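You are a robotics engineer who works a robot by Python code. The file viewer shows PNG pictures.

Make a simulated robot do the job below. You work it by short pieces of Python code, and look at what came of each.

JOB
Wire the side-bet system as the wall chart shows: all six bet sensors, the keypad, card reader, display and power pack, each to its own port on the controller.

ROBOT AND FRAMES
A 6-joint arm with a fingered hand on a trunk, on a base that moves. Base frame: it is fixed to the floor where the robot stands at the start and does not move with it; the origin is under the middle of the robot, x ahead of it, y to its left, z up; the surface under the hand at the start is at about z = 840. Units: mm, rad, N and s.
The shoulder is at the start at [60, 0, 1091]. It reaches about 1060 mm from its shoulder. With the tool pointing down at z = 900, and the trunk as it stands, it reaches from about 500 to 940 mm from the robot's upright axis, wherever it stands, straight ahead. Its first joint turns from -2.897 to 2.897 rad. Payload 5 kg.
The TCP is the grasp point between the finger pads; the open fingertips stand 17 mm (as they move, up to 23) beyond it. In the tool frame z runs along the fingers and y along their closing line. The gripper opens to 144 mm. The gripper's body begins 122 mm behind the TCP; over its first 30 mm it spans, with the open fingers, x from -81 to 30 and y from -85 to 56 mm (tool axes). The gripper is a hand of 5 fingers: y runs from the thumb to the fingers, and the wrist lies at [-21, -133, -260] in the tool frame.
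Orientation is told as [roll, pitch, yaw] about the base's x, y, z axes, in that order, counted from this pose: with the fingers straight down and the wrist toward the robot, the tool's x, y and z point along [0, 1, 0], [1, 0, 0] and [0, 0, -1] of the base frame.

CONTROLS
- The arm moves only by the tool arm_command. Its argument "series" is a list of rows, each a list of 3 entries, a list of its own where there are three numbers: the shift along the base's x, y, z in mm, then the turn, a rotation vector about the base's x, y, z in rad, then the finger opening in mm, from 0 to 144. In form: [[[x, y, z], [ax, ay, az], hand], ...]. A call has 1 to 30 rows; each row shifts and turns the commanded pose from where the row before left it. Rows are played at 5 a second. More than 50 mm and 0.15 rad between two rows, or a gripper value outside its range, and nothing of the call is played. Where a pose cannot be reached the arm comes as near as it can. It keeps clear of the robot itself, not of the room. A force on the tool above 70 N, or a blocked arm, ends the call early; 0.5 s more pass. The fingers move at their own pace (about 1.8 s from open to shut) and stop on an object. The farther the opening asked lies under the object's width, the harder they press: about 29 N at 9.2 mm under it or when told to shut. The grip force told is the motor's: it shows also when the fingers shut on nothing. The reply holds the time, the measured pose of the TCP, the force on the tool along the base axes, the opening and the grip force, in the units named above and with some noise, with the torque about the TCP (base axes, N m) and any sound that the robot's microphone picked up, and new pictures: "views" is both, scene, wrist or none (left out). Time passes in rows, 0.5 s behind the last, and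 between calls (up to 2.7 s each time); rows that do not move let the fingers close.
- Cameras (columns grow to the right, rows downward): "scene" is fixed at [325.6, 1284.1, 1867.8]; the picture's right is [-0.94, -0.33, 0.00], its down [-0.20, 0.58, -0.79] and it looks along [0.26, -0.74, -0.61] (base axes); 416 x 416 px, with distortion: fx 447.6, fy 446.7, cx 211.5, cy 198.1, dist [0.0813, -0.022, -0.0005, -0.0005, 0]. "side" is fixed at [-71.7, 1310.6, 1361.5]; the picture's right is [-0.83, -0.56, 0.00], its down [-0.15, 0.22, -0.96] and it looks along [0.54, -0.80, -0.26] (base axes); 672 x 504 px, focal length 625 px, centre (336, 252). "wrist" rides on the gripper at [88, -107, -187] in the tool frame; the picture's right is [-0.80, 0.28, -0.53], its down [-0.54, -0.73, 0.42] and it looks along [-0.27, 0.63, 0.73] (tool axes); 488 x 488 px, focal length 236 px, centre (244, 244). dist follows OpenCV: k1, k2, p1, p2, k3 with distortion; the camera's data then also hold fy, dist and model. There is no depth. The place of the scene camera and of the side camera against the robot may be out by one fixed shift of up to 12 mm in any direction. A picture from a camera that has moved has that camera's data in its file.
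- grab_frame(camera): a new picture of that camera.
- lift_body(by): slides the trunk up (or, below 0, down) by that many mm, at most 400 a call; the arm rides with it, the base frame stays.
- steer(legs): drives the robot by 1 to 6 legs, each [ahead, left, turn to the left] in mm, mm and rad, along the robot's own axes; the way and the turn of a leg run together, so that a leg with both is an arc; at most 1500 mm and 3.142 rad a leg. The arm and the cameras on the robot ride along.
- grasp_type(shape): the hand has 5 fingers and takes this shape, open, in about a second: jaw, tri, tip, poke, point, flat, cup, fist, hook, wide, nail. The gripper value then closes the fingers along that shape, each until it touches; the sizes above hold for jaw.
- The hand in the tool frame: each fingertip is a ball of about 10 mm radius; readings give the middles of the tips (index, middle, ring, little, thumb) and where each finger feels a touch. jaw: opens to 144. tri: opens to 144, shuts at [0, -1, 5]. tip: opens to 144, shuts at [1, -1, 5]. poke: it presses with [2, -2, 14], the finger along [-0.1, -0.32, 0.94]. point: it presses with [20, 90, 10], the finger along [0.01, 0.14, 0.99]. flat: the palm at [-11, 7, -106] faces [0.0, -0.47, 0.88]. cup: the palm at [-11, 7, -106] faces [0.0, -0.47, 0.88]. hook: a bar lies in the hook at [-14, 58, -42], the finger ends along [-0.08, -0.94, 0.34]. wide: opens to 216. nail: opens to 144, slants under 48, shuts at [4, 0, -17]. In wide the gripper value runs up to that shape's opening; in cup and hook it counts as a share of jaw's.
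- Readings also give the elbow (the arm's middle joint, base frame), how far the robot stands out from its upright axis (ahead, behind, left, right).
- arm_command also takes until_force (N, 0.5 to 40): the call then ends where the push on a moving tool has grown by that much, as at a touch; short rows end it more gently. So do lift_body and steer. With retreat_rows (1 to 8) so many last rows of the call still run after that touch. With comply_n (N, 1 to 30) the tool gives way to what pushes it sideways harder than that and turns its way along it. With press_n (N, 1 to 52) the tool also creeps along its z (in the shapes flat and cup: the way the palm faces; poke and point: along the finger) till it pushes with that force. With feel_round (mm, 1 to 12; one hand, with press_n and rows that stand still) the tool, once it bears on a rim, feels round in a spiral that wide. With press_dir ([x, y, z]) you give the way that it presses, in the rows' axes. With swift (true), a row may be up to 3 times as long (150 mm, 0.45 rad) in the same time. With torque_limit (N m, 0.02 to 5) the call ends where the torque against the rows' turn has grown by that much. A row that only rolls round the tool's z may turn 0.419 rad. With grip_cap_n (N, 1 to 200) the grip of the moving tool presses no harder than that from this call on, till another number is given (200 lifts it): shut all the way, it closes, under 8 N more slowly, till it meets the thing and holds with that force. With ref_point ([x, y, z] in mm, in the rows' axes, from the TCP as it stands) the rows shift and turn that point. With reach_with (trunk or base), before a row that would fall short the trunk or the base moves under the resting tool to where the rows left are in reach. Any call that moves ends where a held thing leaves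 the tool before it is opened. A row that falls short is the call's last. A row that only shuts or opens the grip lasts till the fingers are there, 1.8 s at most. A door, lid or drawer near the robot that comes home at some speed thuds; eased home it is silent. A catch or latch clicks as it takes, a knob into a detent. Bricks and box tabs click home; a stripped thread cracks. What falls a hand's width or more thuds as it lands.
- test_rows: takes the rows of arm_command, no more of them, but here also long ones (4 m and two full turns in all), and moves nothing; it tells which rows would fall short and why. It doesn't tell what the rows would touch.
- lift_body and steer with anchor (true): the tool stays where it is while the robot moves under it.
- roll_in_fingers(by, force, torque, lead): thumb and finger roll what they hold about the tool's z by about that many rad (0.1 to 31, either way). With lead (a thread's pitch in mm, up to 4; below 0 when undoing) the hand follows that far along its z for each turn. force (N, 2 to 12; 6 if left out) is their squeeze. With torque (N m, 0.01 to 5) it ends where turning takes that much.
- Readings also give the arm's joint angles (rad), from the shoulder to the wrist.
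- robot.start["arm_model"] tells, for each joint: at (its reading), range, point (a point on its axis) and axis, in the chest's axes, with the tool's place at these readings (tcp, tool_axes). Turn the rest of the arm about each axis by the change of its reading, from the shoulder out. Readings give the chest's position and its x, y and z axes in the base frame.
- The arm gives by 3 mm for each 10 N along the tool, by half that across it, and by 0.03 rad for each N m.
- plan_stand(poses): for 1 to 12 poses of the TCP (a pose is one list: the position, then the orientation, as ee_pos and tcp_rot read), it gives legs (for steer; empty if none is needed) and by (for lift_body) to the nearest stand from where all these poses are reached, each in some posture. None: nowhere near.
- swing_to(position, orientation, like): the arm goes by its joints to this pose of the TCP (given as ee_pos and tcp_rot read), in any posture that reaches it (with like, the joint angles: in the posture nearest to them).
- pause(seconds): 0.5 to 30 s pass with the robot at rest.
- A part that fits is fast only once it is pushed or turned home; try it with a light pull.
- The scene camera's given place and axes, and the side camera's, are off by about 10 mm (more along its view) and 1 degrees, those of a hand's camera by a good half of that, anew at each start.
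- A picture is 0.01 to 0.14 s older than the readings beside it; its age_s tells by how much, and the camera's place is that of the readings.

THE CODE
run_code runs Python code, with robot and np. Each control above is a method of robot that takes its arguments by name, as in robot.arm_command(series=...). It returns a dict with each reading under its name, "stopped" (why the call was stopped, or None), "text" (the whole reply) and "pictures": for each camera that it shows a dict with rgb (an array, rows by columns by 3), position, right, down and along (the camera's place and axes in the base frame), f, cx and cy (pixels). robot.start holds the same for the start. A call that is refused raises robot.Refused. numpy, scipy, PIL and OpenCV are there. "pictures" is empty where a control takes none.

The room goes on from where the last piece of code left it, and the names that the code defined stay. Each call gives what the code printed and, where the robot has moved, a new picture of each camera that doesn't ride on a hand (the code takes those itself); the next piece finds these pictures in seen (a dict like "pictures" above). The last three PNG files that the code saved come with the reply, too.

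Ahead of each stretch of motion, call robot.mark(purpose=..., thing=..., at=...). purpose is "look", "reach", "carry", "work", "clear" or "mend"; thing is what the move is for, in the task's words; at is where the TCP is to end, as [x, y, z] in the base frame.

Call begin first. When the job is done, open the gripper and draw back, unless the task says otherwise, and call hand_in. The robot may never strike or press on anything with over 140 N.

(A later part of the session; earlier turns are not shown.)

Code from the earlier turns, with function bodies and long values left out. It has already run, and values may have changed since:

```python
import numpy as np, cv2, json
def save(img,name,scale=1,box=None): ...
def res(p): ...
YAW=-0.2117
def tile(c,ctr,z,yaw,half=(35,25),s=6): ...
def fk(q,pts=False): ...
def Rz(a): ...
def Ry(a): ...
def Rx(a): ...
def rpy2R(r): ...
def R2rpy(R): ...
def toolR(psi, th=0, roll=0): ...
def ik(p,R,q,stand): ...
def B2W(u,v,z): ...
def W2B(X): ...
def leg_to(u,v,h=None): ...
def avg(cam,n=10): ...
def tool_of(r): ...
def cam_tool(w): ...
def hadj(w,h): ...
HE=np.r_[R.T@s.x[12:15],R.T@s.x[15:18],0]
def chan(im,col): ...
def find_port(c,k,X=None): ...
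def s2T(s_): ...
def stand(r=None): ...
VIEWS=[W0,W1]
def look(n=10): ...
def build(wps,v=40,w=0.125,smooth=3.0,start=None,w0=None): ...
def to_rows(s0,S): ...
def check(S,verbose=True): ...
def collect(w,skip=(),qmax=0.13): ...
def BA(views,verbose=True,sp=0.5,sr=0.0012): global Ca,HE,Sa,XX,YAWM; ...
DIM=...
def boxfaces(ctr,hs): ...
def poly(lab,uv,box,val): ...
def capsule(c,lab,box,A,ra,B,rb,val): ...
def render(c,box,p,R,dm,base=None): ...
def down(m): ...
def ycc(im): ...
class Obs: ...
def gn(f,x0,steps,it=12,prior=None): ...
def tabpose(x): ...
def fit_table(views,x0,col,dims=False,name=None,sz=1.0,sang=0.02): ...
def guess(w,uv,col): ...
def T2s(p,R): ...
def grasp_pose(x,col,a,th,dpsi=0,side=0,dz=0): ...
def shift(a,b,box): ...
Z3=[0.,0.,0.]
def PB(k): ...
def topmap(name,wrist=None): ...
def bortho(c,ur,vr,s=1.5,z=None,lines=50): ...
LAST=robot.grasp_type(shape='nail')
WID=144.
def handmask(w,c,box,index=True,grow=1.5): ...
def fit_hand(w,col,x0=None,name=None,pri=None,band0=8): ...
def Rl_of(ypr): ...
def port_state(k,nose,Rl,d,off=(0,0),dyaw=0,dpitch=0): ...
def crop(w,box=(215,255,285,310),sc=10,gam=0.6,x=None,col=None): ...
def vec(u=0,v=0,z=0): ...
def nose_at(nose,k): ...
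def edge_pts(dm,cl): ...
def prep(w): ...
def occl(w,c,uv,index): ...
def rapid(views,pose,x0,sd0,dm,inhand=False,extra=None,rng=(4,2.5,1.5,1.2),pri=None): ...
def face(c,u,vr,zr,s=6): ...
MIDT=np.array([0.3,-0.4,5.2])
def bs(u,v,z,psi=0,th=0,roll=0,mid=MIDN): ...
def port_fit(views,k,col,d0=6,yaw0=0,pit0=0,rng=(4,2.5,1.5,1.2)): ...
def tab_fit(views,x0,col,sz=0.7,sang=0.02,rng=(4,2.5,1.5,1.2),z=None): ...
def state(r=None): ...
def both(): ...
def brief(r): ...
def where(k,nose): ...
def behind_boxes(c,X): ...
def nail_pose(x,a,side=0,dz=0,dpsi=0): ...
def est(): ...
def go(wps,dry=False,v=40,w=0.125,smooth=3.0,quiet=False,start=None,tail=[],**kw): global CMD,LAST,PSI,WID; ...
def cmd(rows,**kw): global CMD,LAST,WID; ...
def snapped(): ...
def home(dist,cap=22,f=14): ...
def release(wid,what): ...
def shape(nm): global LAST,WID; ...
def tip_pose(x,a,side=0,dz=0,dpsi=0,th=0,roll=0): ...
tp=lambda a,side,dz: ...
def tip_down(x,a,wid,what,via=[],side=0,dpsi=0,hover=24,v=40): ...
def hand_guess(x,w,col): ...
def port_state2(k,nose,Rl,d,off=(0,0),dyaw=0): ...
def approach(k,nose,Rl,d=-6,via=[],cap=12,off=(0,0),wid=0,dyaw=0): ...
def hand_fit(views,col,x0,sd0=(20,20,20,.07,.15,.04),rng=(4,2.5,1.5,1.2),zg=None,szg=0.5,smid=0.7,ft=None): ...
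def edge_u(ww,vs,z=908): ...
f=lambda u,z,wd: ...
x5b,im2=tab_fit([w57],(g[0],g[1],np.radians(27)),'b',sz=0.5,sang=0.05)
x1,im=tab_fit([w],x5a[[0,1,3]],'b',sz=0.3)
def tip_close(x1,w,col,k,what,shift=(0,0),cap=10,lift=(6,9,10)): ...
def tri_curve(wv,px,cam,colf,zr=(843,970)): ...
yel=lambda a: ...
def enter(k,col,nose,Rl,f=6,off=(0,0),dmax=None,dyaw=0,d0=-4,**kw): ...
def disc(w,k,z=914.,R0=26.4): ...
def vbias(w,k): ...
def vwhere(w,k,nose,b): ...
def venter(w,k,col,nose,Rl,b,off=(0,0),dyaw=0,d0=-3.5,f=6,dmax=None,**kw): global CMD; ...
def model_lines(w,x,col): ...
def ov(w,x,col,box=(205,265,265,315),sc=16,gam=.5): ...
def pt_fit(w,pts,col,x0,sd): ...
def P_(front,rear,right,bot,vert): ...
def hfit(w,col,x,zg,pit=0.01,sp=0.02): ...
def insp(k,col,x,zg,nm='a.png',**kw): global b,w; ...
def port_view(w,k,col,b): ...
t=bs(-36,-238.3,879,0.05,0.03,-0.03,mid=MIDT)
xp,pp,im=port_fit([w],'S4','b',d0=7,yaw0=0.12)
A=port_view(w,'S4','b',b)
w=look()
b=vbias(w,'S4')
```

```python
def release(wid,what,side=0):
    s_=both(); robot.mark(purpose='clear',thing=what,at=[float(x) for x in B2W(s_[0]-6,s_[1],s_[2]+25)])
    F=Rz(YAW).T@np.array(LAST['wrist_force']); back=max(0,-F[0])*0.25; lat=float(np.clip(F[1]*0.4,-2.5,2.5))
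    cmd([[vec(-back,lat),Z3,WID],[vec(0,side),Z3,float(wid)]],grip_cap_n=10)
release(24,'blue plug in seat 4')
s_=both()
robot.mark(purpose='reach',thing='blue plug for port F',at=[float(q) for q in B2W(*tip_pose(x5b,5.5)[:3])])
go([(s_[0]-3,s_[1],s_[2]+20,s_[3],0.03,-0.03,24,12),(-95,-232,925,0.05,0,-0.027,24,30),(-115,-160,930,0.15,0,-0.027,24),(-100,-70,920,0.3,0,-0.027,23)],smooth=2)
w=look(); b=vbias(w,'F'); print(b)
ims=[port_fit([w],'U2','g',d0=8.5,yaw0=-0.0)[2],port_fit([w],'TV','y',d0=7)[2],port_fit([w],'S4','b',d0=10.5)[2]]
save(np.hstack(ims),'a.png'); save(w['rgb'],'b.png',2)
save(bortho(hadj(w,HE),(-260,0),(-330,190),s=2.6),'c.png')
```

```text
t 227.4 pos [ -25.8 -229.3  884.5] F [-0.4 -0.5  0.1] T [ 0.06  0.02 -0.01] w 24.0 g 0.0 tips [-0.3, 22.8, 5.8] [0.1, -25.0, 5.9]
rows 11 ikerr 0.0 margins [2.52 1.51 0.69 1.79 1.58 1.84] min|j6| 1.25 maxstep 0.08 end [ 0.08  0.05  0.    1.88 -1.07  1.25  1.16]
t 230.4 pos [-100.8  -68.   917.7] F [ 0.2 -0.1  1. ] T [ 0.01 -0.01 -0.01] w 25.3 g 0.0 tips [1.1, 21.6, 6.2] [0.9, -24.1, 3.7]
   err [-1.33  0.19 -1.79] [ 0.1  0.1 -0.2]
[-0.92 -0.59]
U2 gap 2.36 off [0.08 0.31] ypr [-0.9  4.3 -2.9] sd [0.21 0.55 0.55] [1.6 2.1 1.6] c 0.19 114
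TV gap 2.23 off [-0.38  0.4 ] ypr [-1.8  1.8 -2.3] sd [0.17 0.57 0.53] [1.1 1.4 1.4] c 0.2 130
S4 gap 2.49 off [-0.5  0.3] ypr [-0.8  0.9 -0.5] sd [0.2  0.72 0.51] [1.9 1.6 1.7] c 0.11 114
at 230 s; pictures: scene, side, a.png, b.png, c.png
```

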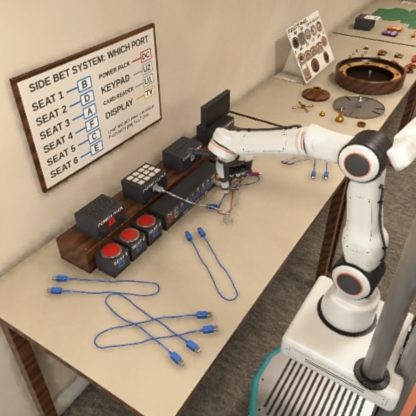

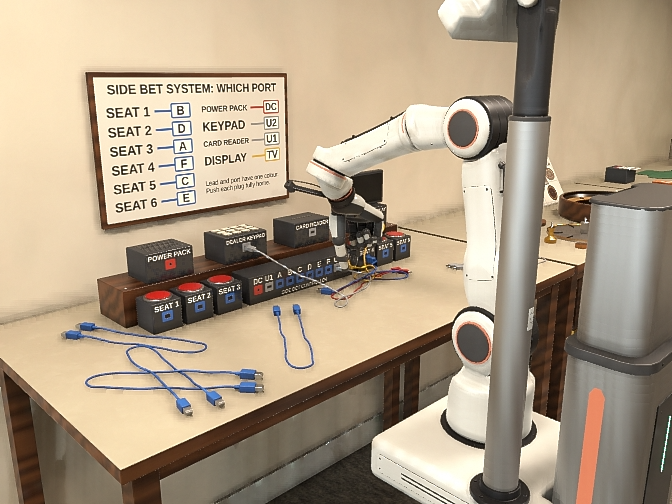

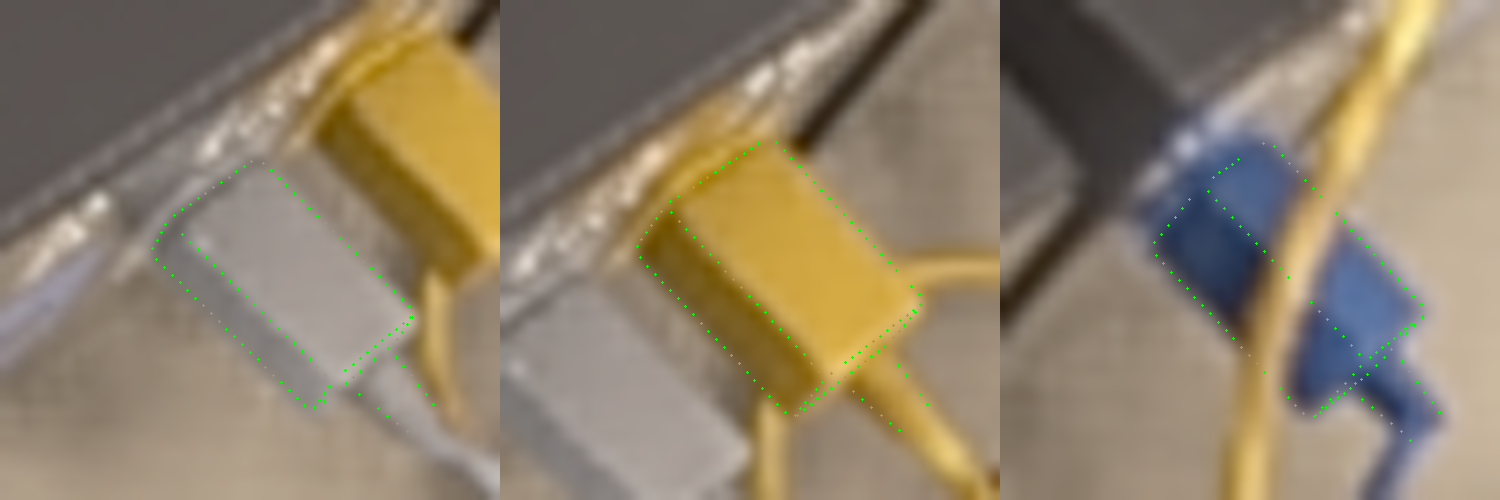

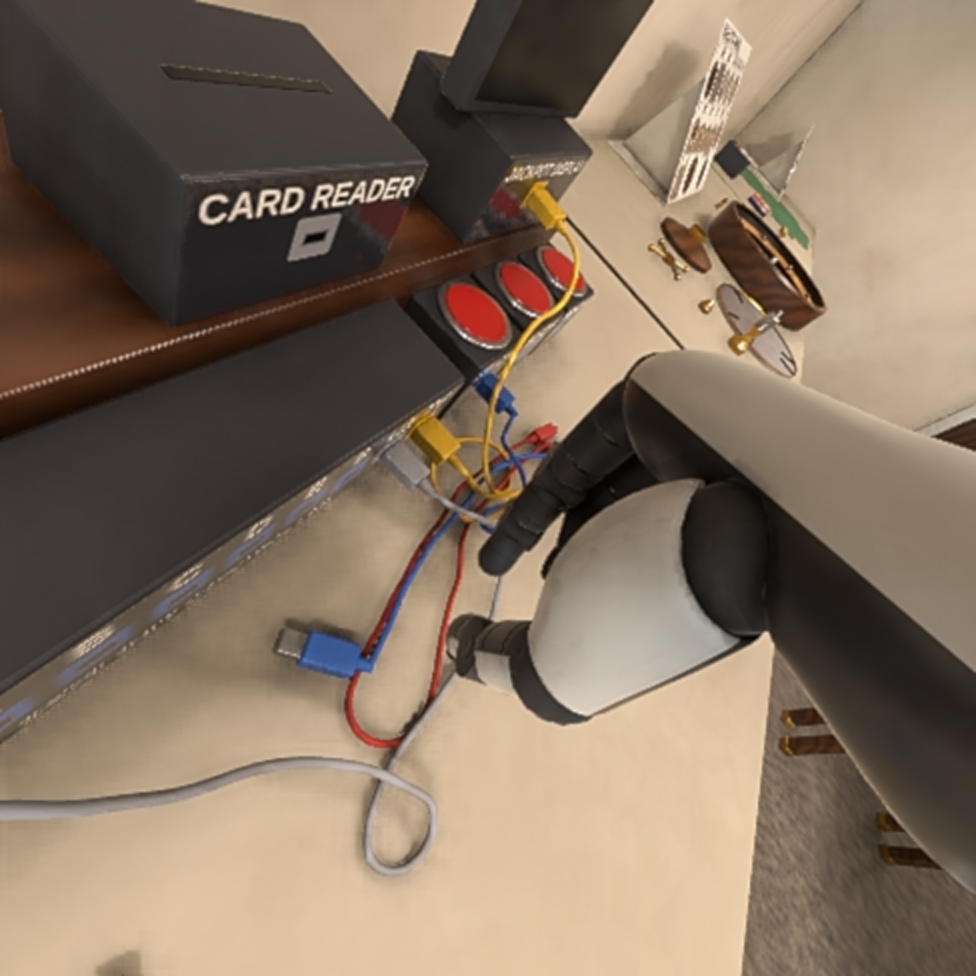

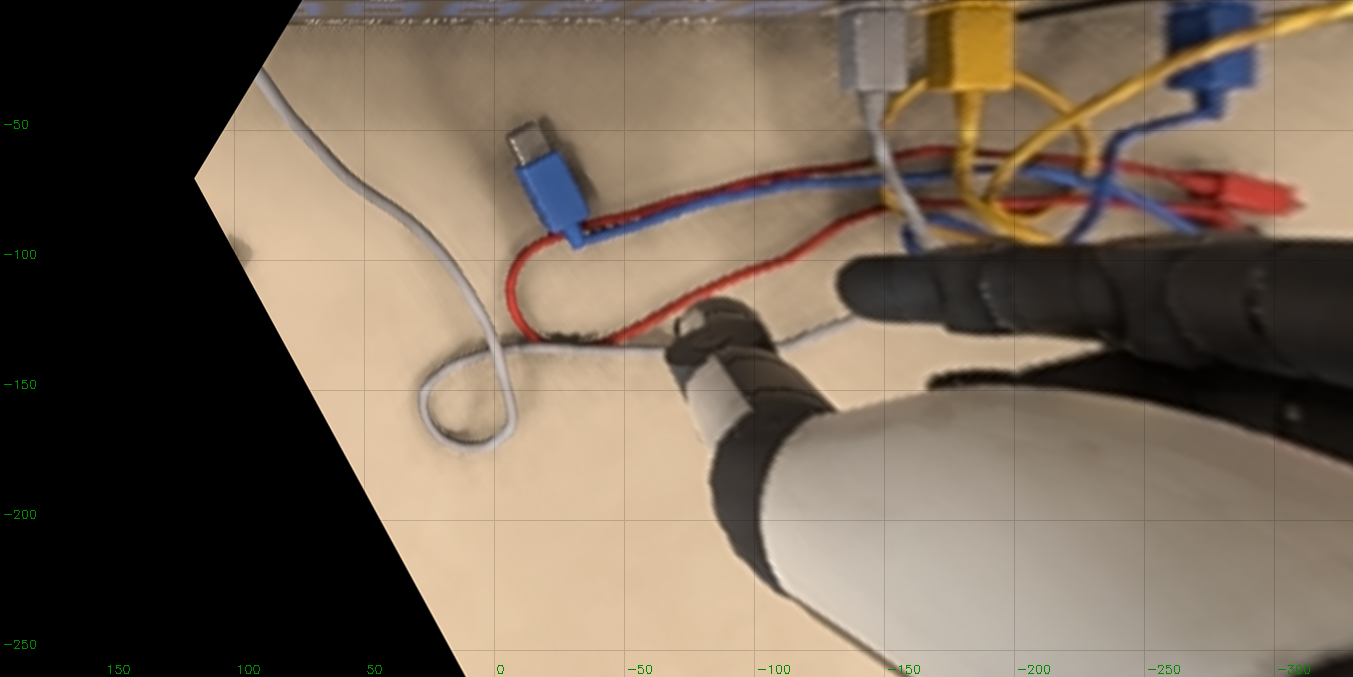

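```python
x5b,im=tab_fit([w],x5b[[0,1,3]],'b',sz=0.4,sang=0.04)
def chk_grasp(x0,col):
    global w,x1
    w=look(); x1,im=tab_fit([w],x0[[0,1,3]],col,sz=0.3); h=hand_guess(x1,w,col)
    print('  in tool',h[:3],np.degrees(h[3:]).round(1),'a',round(13.4-h[0]+0.5,1),LAST['fingertips'][0],LAST['fingertips'][4])
    save(np.hstack([im,cv2.resize(crop(w,(195,240,295,340),5),(500,500))]),'a.png'); return h
t=tip_down(x5b,5.8,23,'blue plug for port F',hover=26)
h=chk_grasp(x5b,'b')
```

```text
b table [-73.68 -21.21 848.17] psi 26.4 p/r [2.6 6.1] sd [0.12 0.16 0.39] c 0.19 143
rows 7 ikerr 0.0 margins [2.8  1.52 0.59 1.79 1.63 1.72] min|j6| 1.05 maxstep 0.06 end [ 0.    0.1   0.    1.97 -1.07  1.05  1.28]
t 232.0 pos [-80.  -23.7 858.9] F [0.3 0.6 0. ] T [0.03 0.02 0.01] w 25.3 g 0.0 tips [1.1, 21.6, 6.2] [0.9, -24.1, 3.7]
   err [ 0.82 -0.03  0.17] [ 0.1 -0.  -0.2]
b table [-71.94 -21.47 848.17] psi 27.1 p/r [0.6 0.5] sd [0.2  0.26 0.3 ] c 0.24 121
  in tool [ 8.94 -0.03 11.87] [0.6 0.6 2.2] a 5.0 [1.1, 21.6, 6.2] [0.9, -24.1, 3.7]
at 232 s; pictures: scene, side, a.png
```

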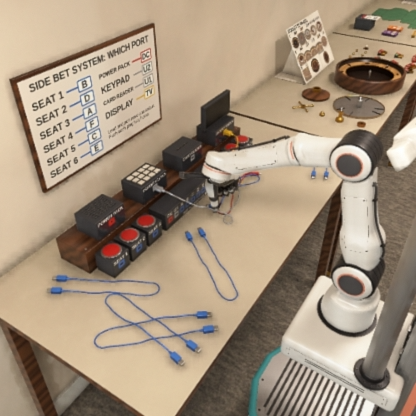

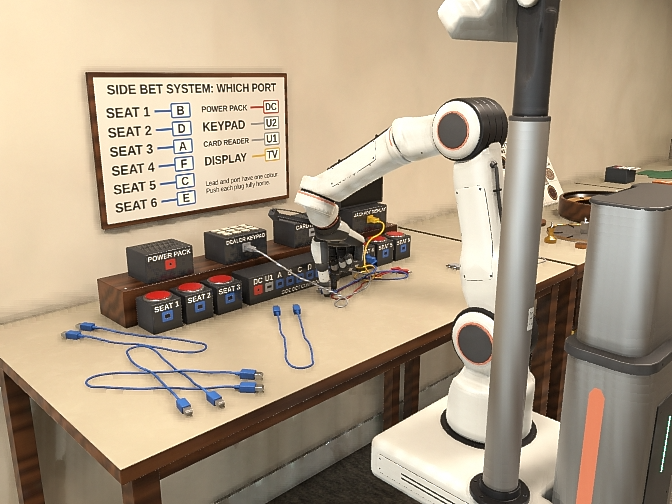

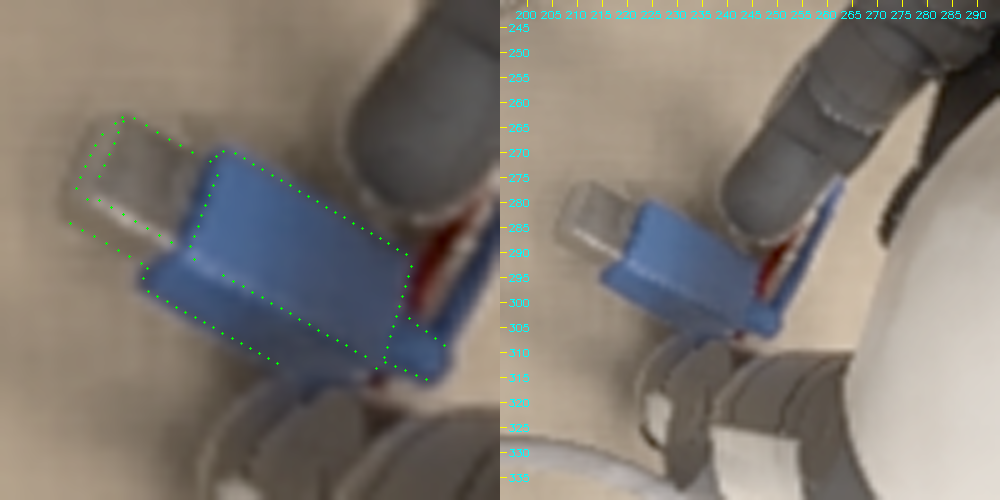

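```python
def pinch(col,k,what,shift=(0,0),cap=10):
    tp,tR=cam_tool(w); d=tR@np.array([shift[0],shift[1],0.]); d[2]=0
    cmd([[[float(q) for q in d],Z3,WID],[Z3,Z3,WID]]+[[Z3,Z3,0.]],press_n=4,grip_cap_n=cap)
    robot.mark(purpose='carry',thing=what,at=[float(q) for q in B2W(*(PB(k)+[-45,0,10]))])
    x0=hand_guess(x1,w,col); x0[0]-=shift[0]; x0[1]=-1.6; x0[2]=15.9-DIM[col][2]/2; x0[3:]=[0,0.01,0.06]
    ok=LAST['gripper_width']>DIM[col][1]-7 and LAST['gripper_width']<DIM[col][1]+4
    return x0,ok
def carry(k,col,x0,via,d=-10,cap=12,lift=22,w_=0.11,**kw):
    Rl=Rl_of(x0[3:]); nose=x0[:3]+Rl[:,0]*(DIM[col][0]/2+DIM[col][3]); s_=est()
    go([(*s_[:2],s_[2]+lift,*s_[3:],0,10)]+via+[(*port_state(k,nose,Rl,d-16),0,30),(*port_state(k,nose,Rl,d),0,8)],w=w_,smooth=2,grip_cap_n=cap,**kw)
x0,ok=pinch('b','F','blue plug to port F',shift=(1.2,1.0))
if ok:
    carry('F','b',x0,[(-85,-55,888,0.22,0,-0.04,0,25)])
    x,nose,Rl=insp('F','b',x0,9.9)
```

```text
t 233.9 pos [-80.1 -23.2 857.5] F [-0.2  0.6  2.7] T [ 0.09  0.01 -0.01] w 11.3 g 10.0 tips [2.2, 13.0, 5.5] [-0.2, -18.4, 4.3]
   > mean force: [-0.44, 1.42, 3.87]
   > touch: [[1.2, 6.4, 5.2], -, -, -, [1.0, -13.1, 6.8]]
rows 11 ikerr 0.0 margins [2.8  1.56 0.6  1.69 1.4  1.62] min|j6| 1.05 maxstep 0.08 end [ 0.06  0.32  0.    1.64 -1.18  1.46  1.37]
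t 236.4 pos [-50.7 -87.  884.7] F [-0.4  0.6 -0.2] T [-0.01  0.01  0.01] w 9.4 g 11.9 tips [1.6, 13.3, 5.8] [-0.5, -18.4, 4.2]
   > touch: [[0.3, 5.7, 5.0], -, -, -, [0.0, -9.7, 4.3]]
   err [ 0.54 -0.53 -0.75] [ 0.2 -0.2 -0.1]
inhand [ 7.75 -3.47  9.86] ypr [2.5 0.2 3.4] sd [0.9 1.1 1.4] nose [33.12 -4.58  9.93] c 0.17 77
   bias [-0.09 -1.  ] nose [-9.33  3.14 -1.28] plug ypr [ 2.7 -0.1 -0.1]
at 236 s; pictures: scene, side, a.png
```

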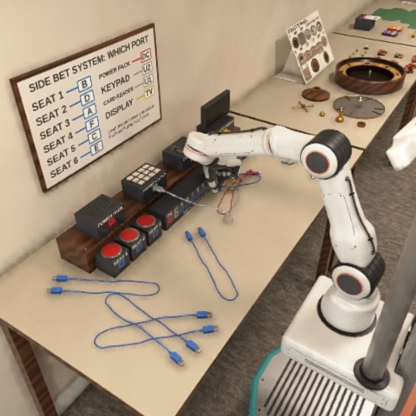

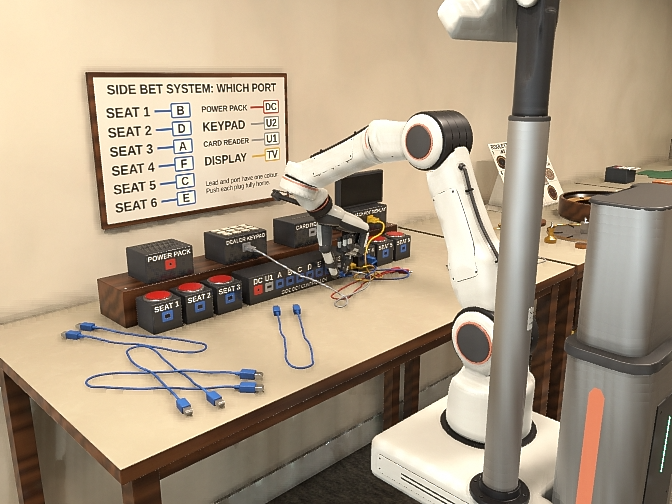

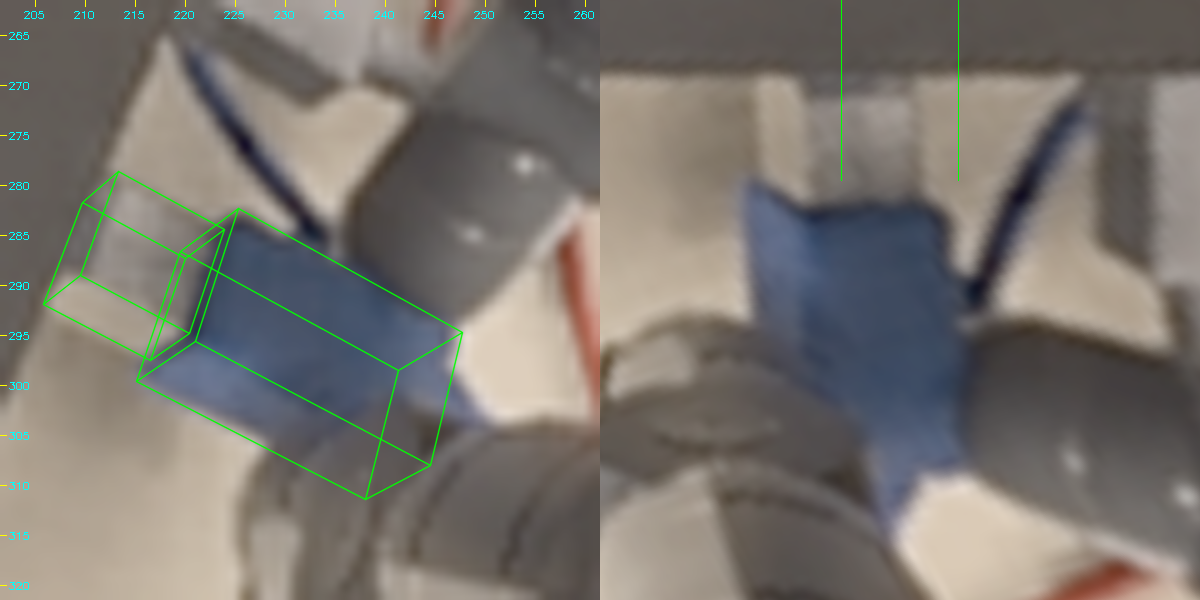

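```python
venter(w,'F','b',nose,Rl,b,off=(-0.1,-0.3),dyaw=0.005,d0=-4,f=4,grip_cap_n=16)
x,nose,Rl=insp('F','b',x,9.9)
```

```text
t 238.2 pos [-42.5 -89.5 885.5] F [-2.2 -0.5 -0.2] T [ 0.    0.   -0.01] w 8.5 g 15.7 tips [0.7, 13.6, 6.3] [-0.8, -16.9, 3.4]
   > touch: [[0.8, 7.5, 5.9], -, -, -, [0.3, -9.8, 5.3]]
   > stopped in row 7: the force on the tool changed by as much as was asked; the commanded pose now lies on the row's line, as far along as the tool got
inhand [ 7.44 -3.42 10.  ] ypr [2.8 1.  3.1] sd [1.1 1.1 1.4] nose [32.81 -4.66 10.44] c 0.12 59
   bias [-0.22 -0.1 ] nose [-1.93 -1.41 -1.02] plug ypr [ 0.3  1.  -0.3]
at 238 s; pictures: scene, side, a.png
```

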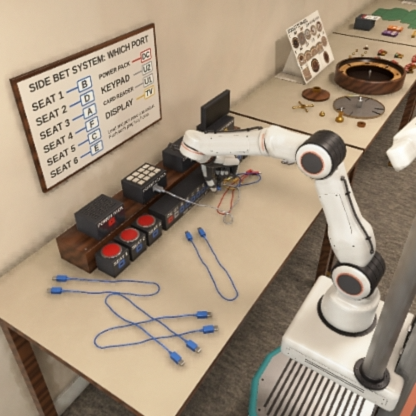

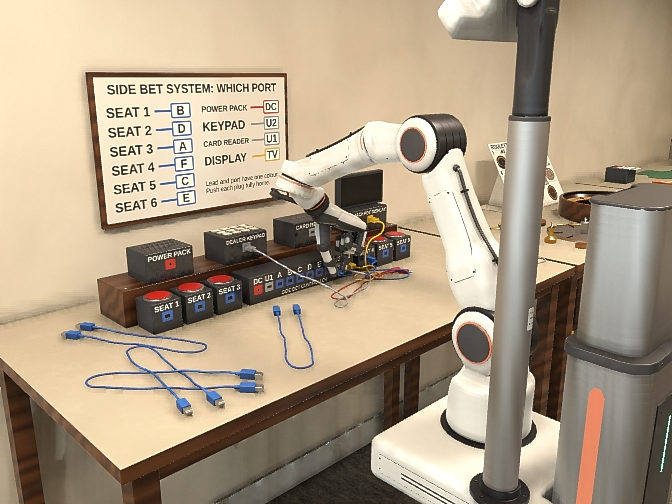

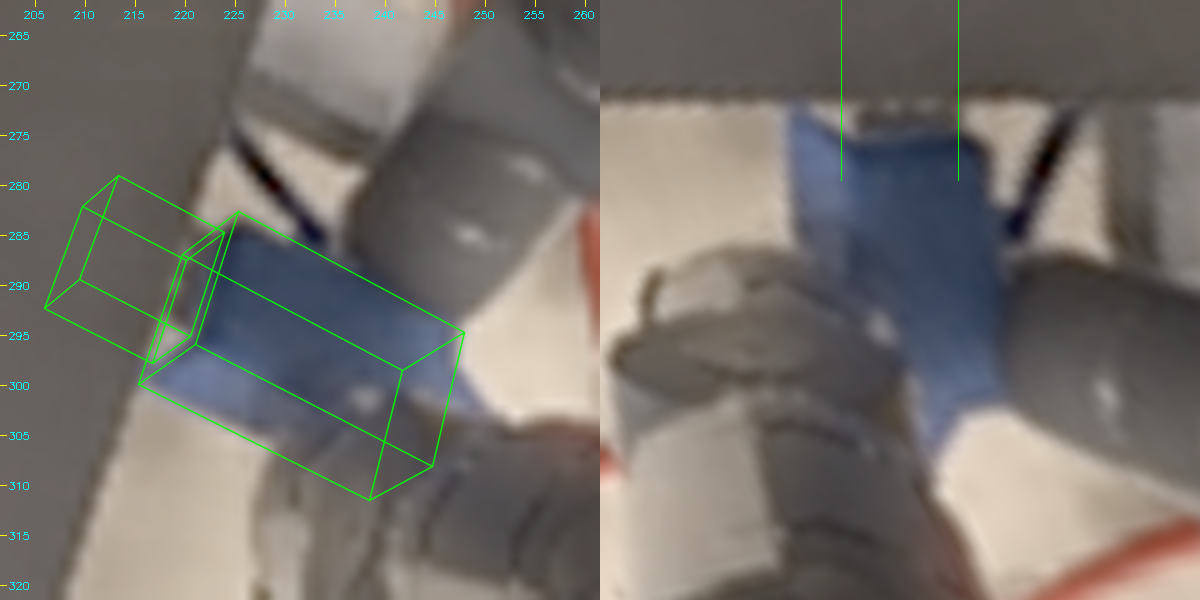

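```python
cmd([[vec(0.1,0.6,0.7),Z3,0.],[vec(0.2,0.4,0.7),Z3,0.],[vec(0.3,0.2,0.5),Z3,0.]]+[[vec(1.5),Z3,0.]]*7,until_force=4)
x,nose,Rl=insp('F','b',x,9.9)
```

```text
t 239.8 pos [-41.4 -88.2 888. ] F [-2.5  0.2  0.3] T [ 0.02  0.06 -0.04] w 8.2 g 16.2 tips [2.1, 12.9, 6.5] [0.3, -18.0, 4.0]
   > touch: [[1.8, 8.4, 5.8], -, -, -, [0.7, -9.1, 4.8]]
   > stopped in row 6: the force on the tool changed by as much as was asked; the commanded pose now lies on the row's line, as far along as the tool got
inhand [ 8.4  -3.53  9.98] ypr [3.  0.8 3. ] sd [1.3 1.1 1.4] nose [33.77 -4.84 10.34] c 0.09 45
   bias [0.49 1.07] nose [-0.   -0.56  0.44] plug ypr [ 0.4  0.7 -0.4]
at 240 s; pictures: scene, side, a.png
```

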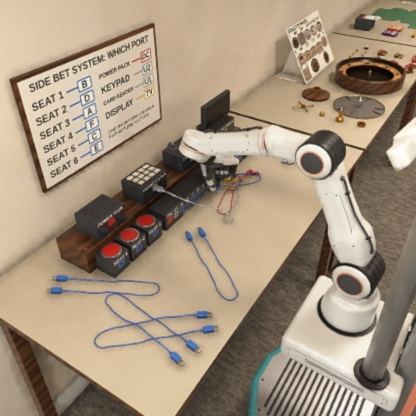

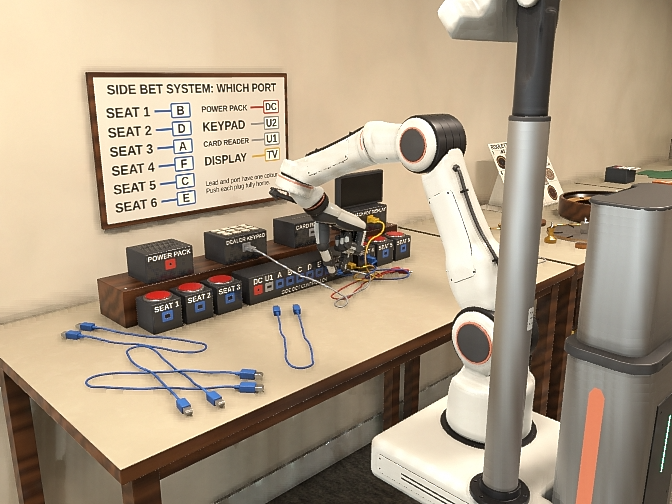

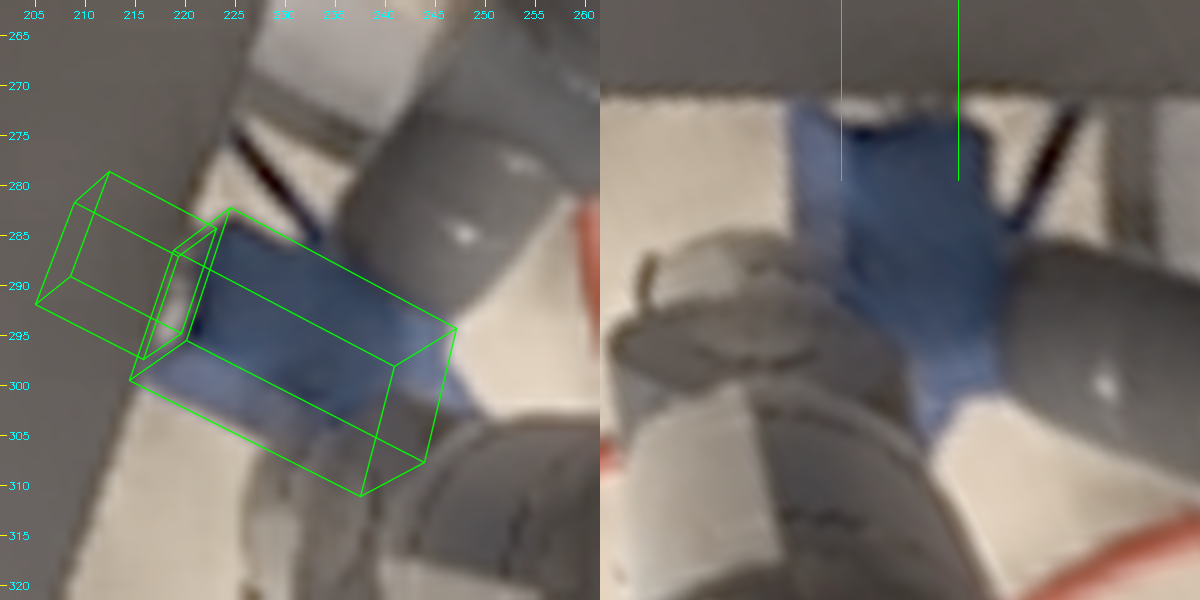

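```python
cmd([[vec(0.2,0.9,-0.2),Z3,0.],[vec(0.6,0.7,-0.2),Z3,0.]]+[[vec(1.5,0.1),Z3,0.]]*6,until_force=5,grip_cap_n=20)
x,nose,Rl=insp('F','b',x,9.9)
```

```text
t 241.1 pos [-41.5 -87.5 886.6] F [ 0.1  0.2 -0.1] T [-0.05  0.01  0.  ] w 8.3 g 19.8 tips [1.1, 12.9, 6.0] [-0.1, -17.6, 3.6]
   > touch: [[0.5, 6.8, 5.7], -, -, -, [0.3, -8.7, 5.0]]
   > stopped in row 4: the force on the tool changed by as much as was asked; the commanded pose now lies on the row's line, as far along as the tool got
inhand [ 7.84 -3.33  9.98] ypr [0.6 0.6 2.9] sd [1.4 1.1 1.4] nose [33.23 -3.61 10.26] c 0.11 39
   bias [1.5  1.48] nose [-1.13 -1.63  0.22] plug ypr [-1.7  0.4 -0.5]
at 241 s; pictures: scene, side, a.png
```

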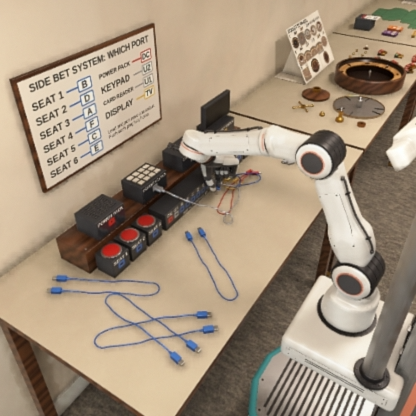

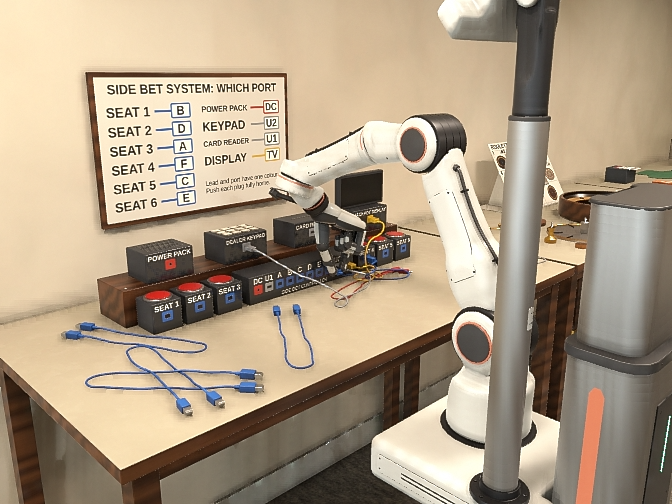

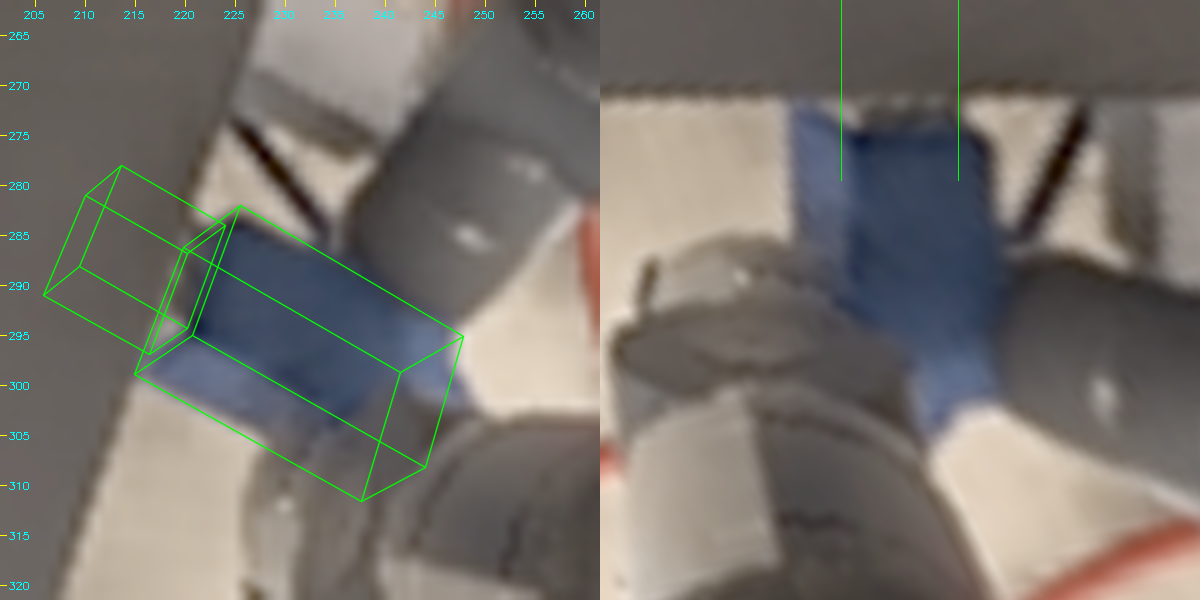

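```python
cmd([[vec(-0.3,0.3,1.4),Z3,0.],[vec(0.5,0,0),Z3,0.]]+[[vec(1.4),Z3,0.]]*7,until_force=6)
x,nose,Rl=insp('F','b',x,10.5)
```

```text
t 243.5 pos [-36.1 -85.4 887.4] F [-2.4 -1.  -0.1] T [-0.01  0.01 -0.01] w 8.6 g 19.7 tips [1.1, 12.9, 6.0] [-0.1, -17.6, 3.6]
   > touch: [[1.0, 7.4, 4.9], -, -, -, [0.4, -8.6, 3.9]]
   > stopped in row 9: the force on the tool changed by as much as was asked; the commanded pose now lies on the row's line, as far along as the tool got
inhand [ 5.71 -3.07 10.58] ypr [-0.6  0.6  2.8] sd [1.8 1.1 1.6] nose [31.1  -2.79 10.85] c 0.13 28
   bias [ 0.47 -0.66] nose [2.06 0.26 1.63] plug ypr [-3.   0.4 -0.7]
at 243 s; pictures: scene, side, a.png
```

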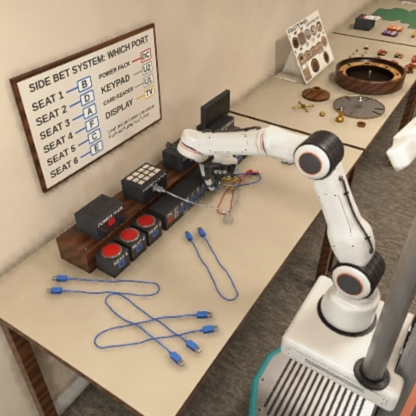

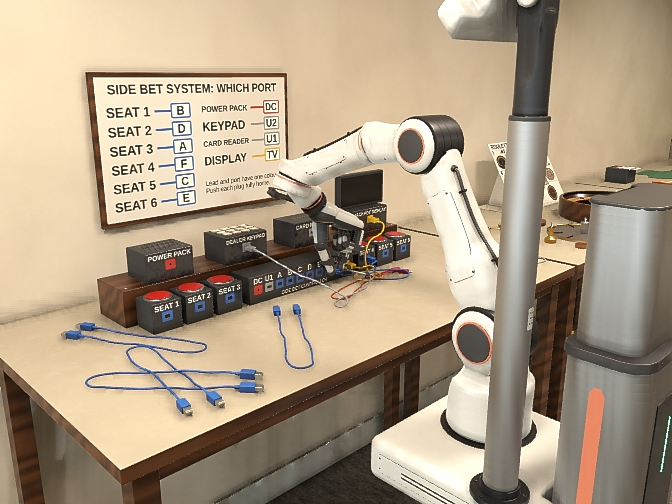

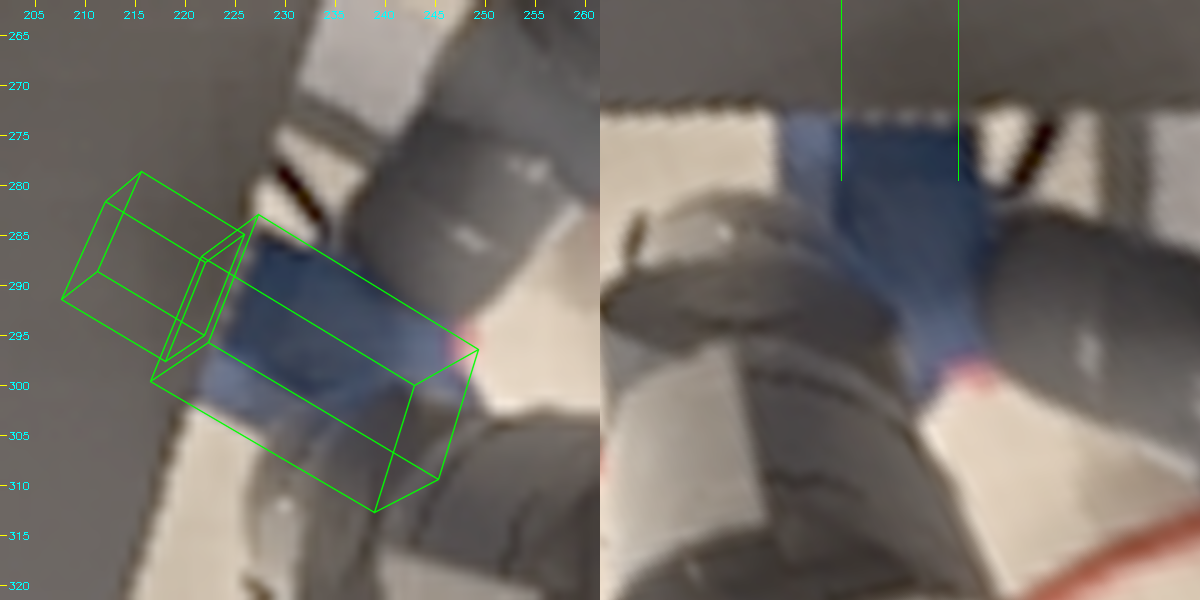

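```python
def home(dist,cap=24,f=15,lat=2.8):
    n=int(np.ceil(dist/1.5)); L=np.zeros(n); L[1:4]=lat*0.27; L[4:]=lat*0.19/max(1,n-4)
    cmd([[vec(dist/n,l),Z3,0.] for l in L],until_force=f,grip_cap_n=cap); return snapped()
print(home(16))
w=look(); b=vbias(w,'F'); print(b); save(port_view(w,'F','b',b),'a.png')
```

```text
t 245.7 pos [-32.5 -86.2 888.6] F [-5.2 -2.  -0.5] T [ 0.04 -0.   -0.04] w 8.1 g 24.1 tips [1.1, 12.9, 6.0] [-2.2, -16.3, 5.1]
   > touch: [[1.4, 8.8, 5.7], -, -, -, [-1.0, -8.9, 4.1]]
   > stopped in row 9: the force on the tool changed by as much as was asked; the commanded pose now lies on the row's line, as far along as the tool got
False
[ 0.19 -0.21]
at 246 s; pictures: scene, side, a.png
```

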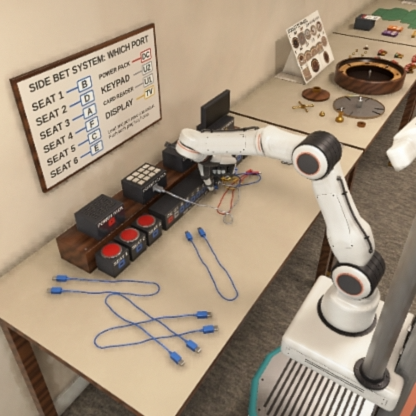

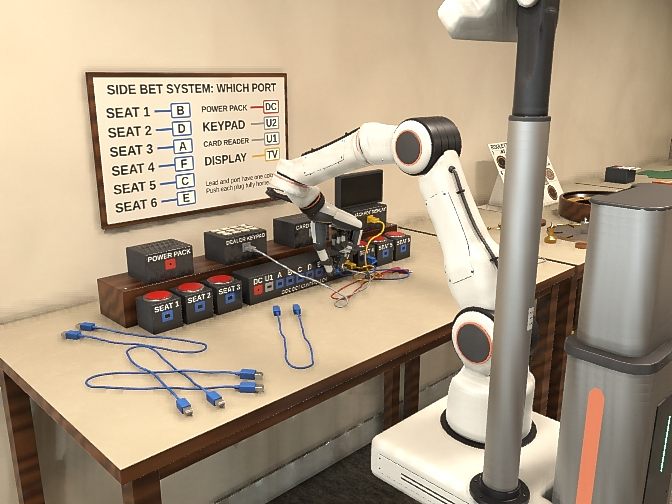

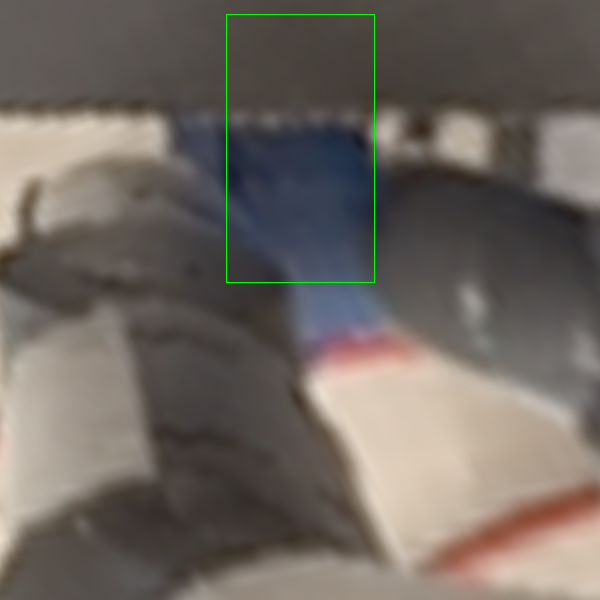

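```python
cmd([[vec(-0.4,1.0,-1.3),Z3,0.],[vec(0.4,1.0,-1.2),Z3,0.]]+[[vec(1.4,0.15,-0.12),Z3,0.]]*9,until_force=14,grip_cap_n=25)
print(snapped())
w=look(); b=vbias(w,'F'); print(b); save(port_view(w,'F','b',b),'a.png')
```

```text
t 248.5 pos [-27.9 -84.6 885.8] F [-8.  -4.1  2.8] T [-0.   -0.04 -0.08] w 8.7 g 25.0 tips [1.1, 15.8, 6.7] [-3.4, -15.5, 2.5]
   > touch: [[0.8, 8.6, 6.1], -, -, -, [-2.0, -7.2, 4.6]]
   > heard: snap
   > stopped in row 11: the force on the tool changed by as much as was asked; the commanded pose now lies on the row's line, as far along as the tool got
True
[ 0.54 -2.38]
at 249 s; pictures: scene, side, a.png
```

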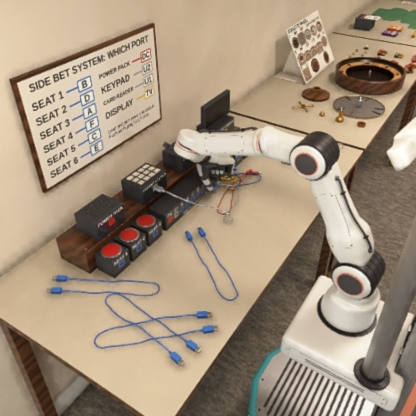

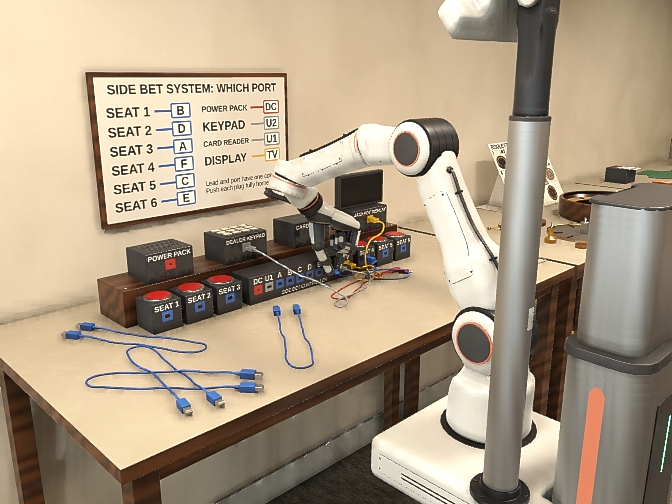

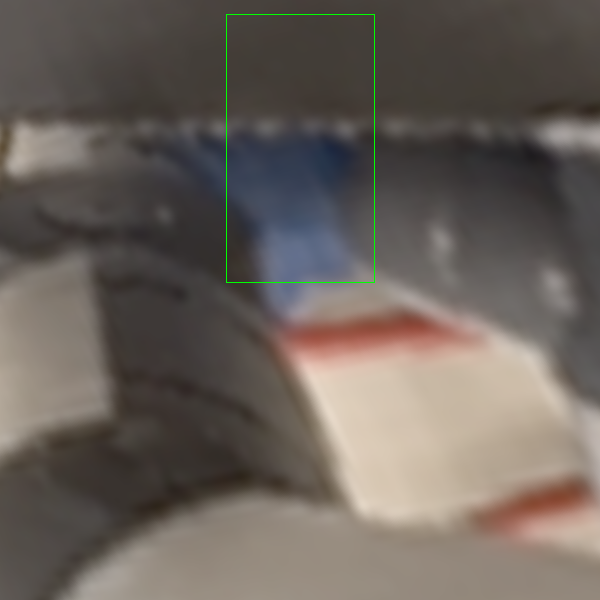

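```python
w59=VIEWS[59]
g=guess(w59,(130,365),'b'); x4b,im=tab_fit([w59],(g[0],g[1],np.radians(-36)),'b',sz=0.3)
g=guess(w59,(54,347),'b'); x4a,im2=tab_fit([w59],(g[0],g[1],np.radians(-38)),'b',sz=0.3); save(np.hstack([im,im2]),'b.png')
release(21,'blue plug in port F',side=1.5)
s_=both()
t=tip_down(x4b,5.8,25,'blue plug for port E',hover=28,via=[(s_[0]-3,s_[1]+1,s_[2]+20,s_[3],0.02,-0.04,21,12),(-95,-65,922,-0.1,0,-0.027,24,30),(-150,10,922,-0.35,0,-0.027,25),(-135,100,905,-0.58,0,-0.027,25)])
h=chk_grasp(x4b,'b'); save(w['rgb'],'c.png',2)
```

```text
b table [-115.54  117.67  848.24] psi -33.0 p/r [0.  3.6] sd [0.08 0.09 0.29] c 0.38 122
b table [-88.54 155.52 848.07] psi -34.7 p/r [-0.6 -1.2] sd [0.1  0.06 0.29] c 0.16 101
t 249.4 pos [-28.  -82.8 885.7] F [-2.1 -1.6  2.3] T [-0.01 -0.01 -0.02] w 12.3 g 0.0 tips [1.6, 18.1, 7.2] [-2.4, -16.6, 2.5]
   > touch: [[2.9, 18.3, 8.0], -, -, -, -]
rows 15 ikerr 0.0 margins [2.58 1.64 0.84 1.64 0.68 1.23] min|j6| 1.55 maxstep 0.12 end [-0.28  0.42  0.    1.55 -1.14  2.1   1.77]
t 253.1 pos [-123.7  124.   858.4] F [ 0.1  0.3 -0.2] T [-0.   -0.03  0.06] w 24.3 g 0.1 tips [1.4, 22.1, 5.8] [0.1, -24.1, 3.4]
   err [-0.73  0.97 -0.8 ] [0.1 0.1 0. ]
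b table [-115.98  117.95  848.12] psi -32.9 p/r [-0.2  0.1] sd [0.26 0.16 0.3 ] c 0.24 126
  in tool [ 8.29 -0.18 10.51] [-0.  -0.2  1.6] a 5.6 [1.4, 22.1, 5.8] [0.1, -24.1, 3.4]
at 253 s; pictures: scene, side, b.png, a.png, c.png
```

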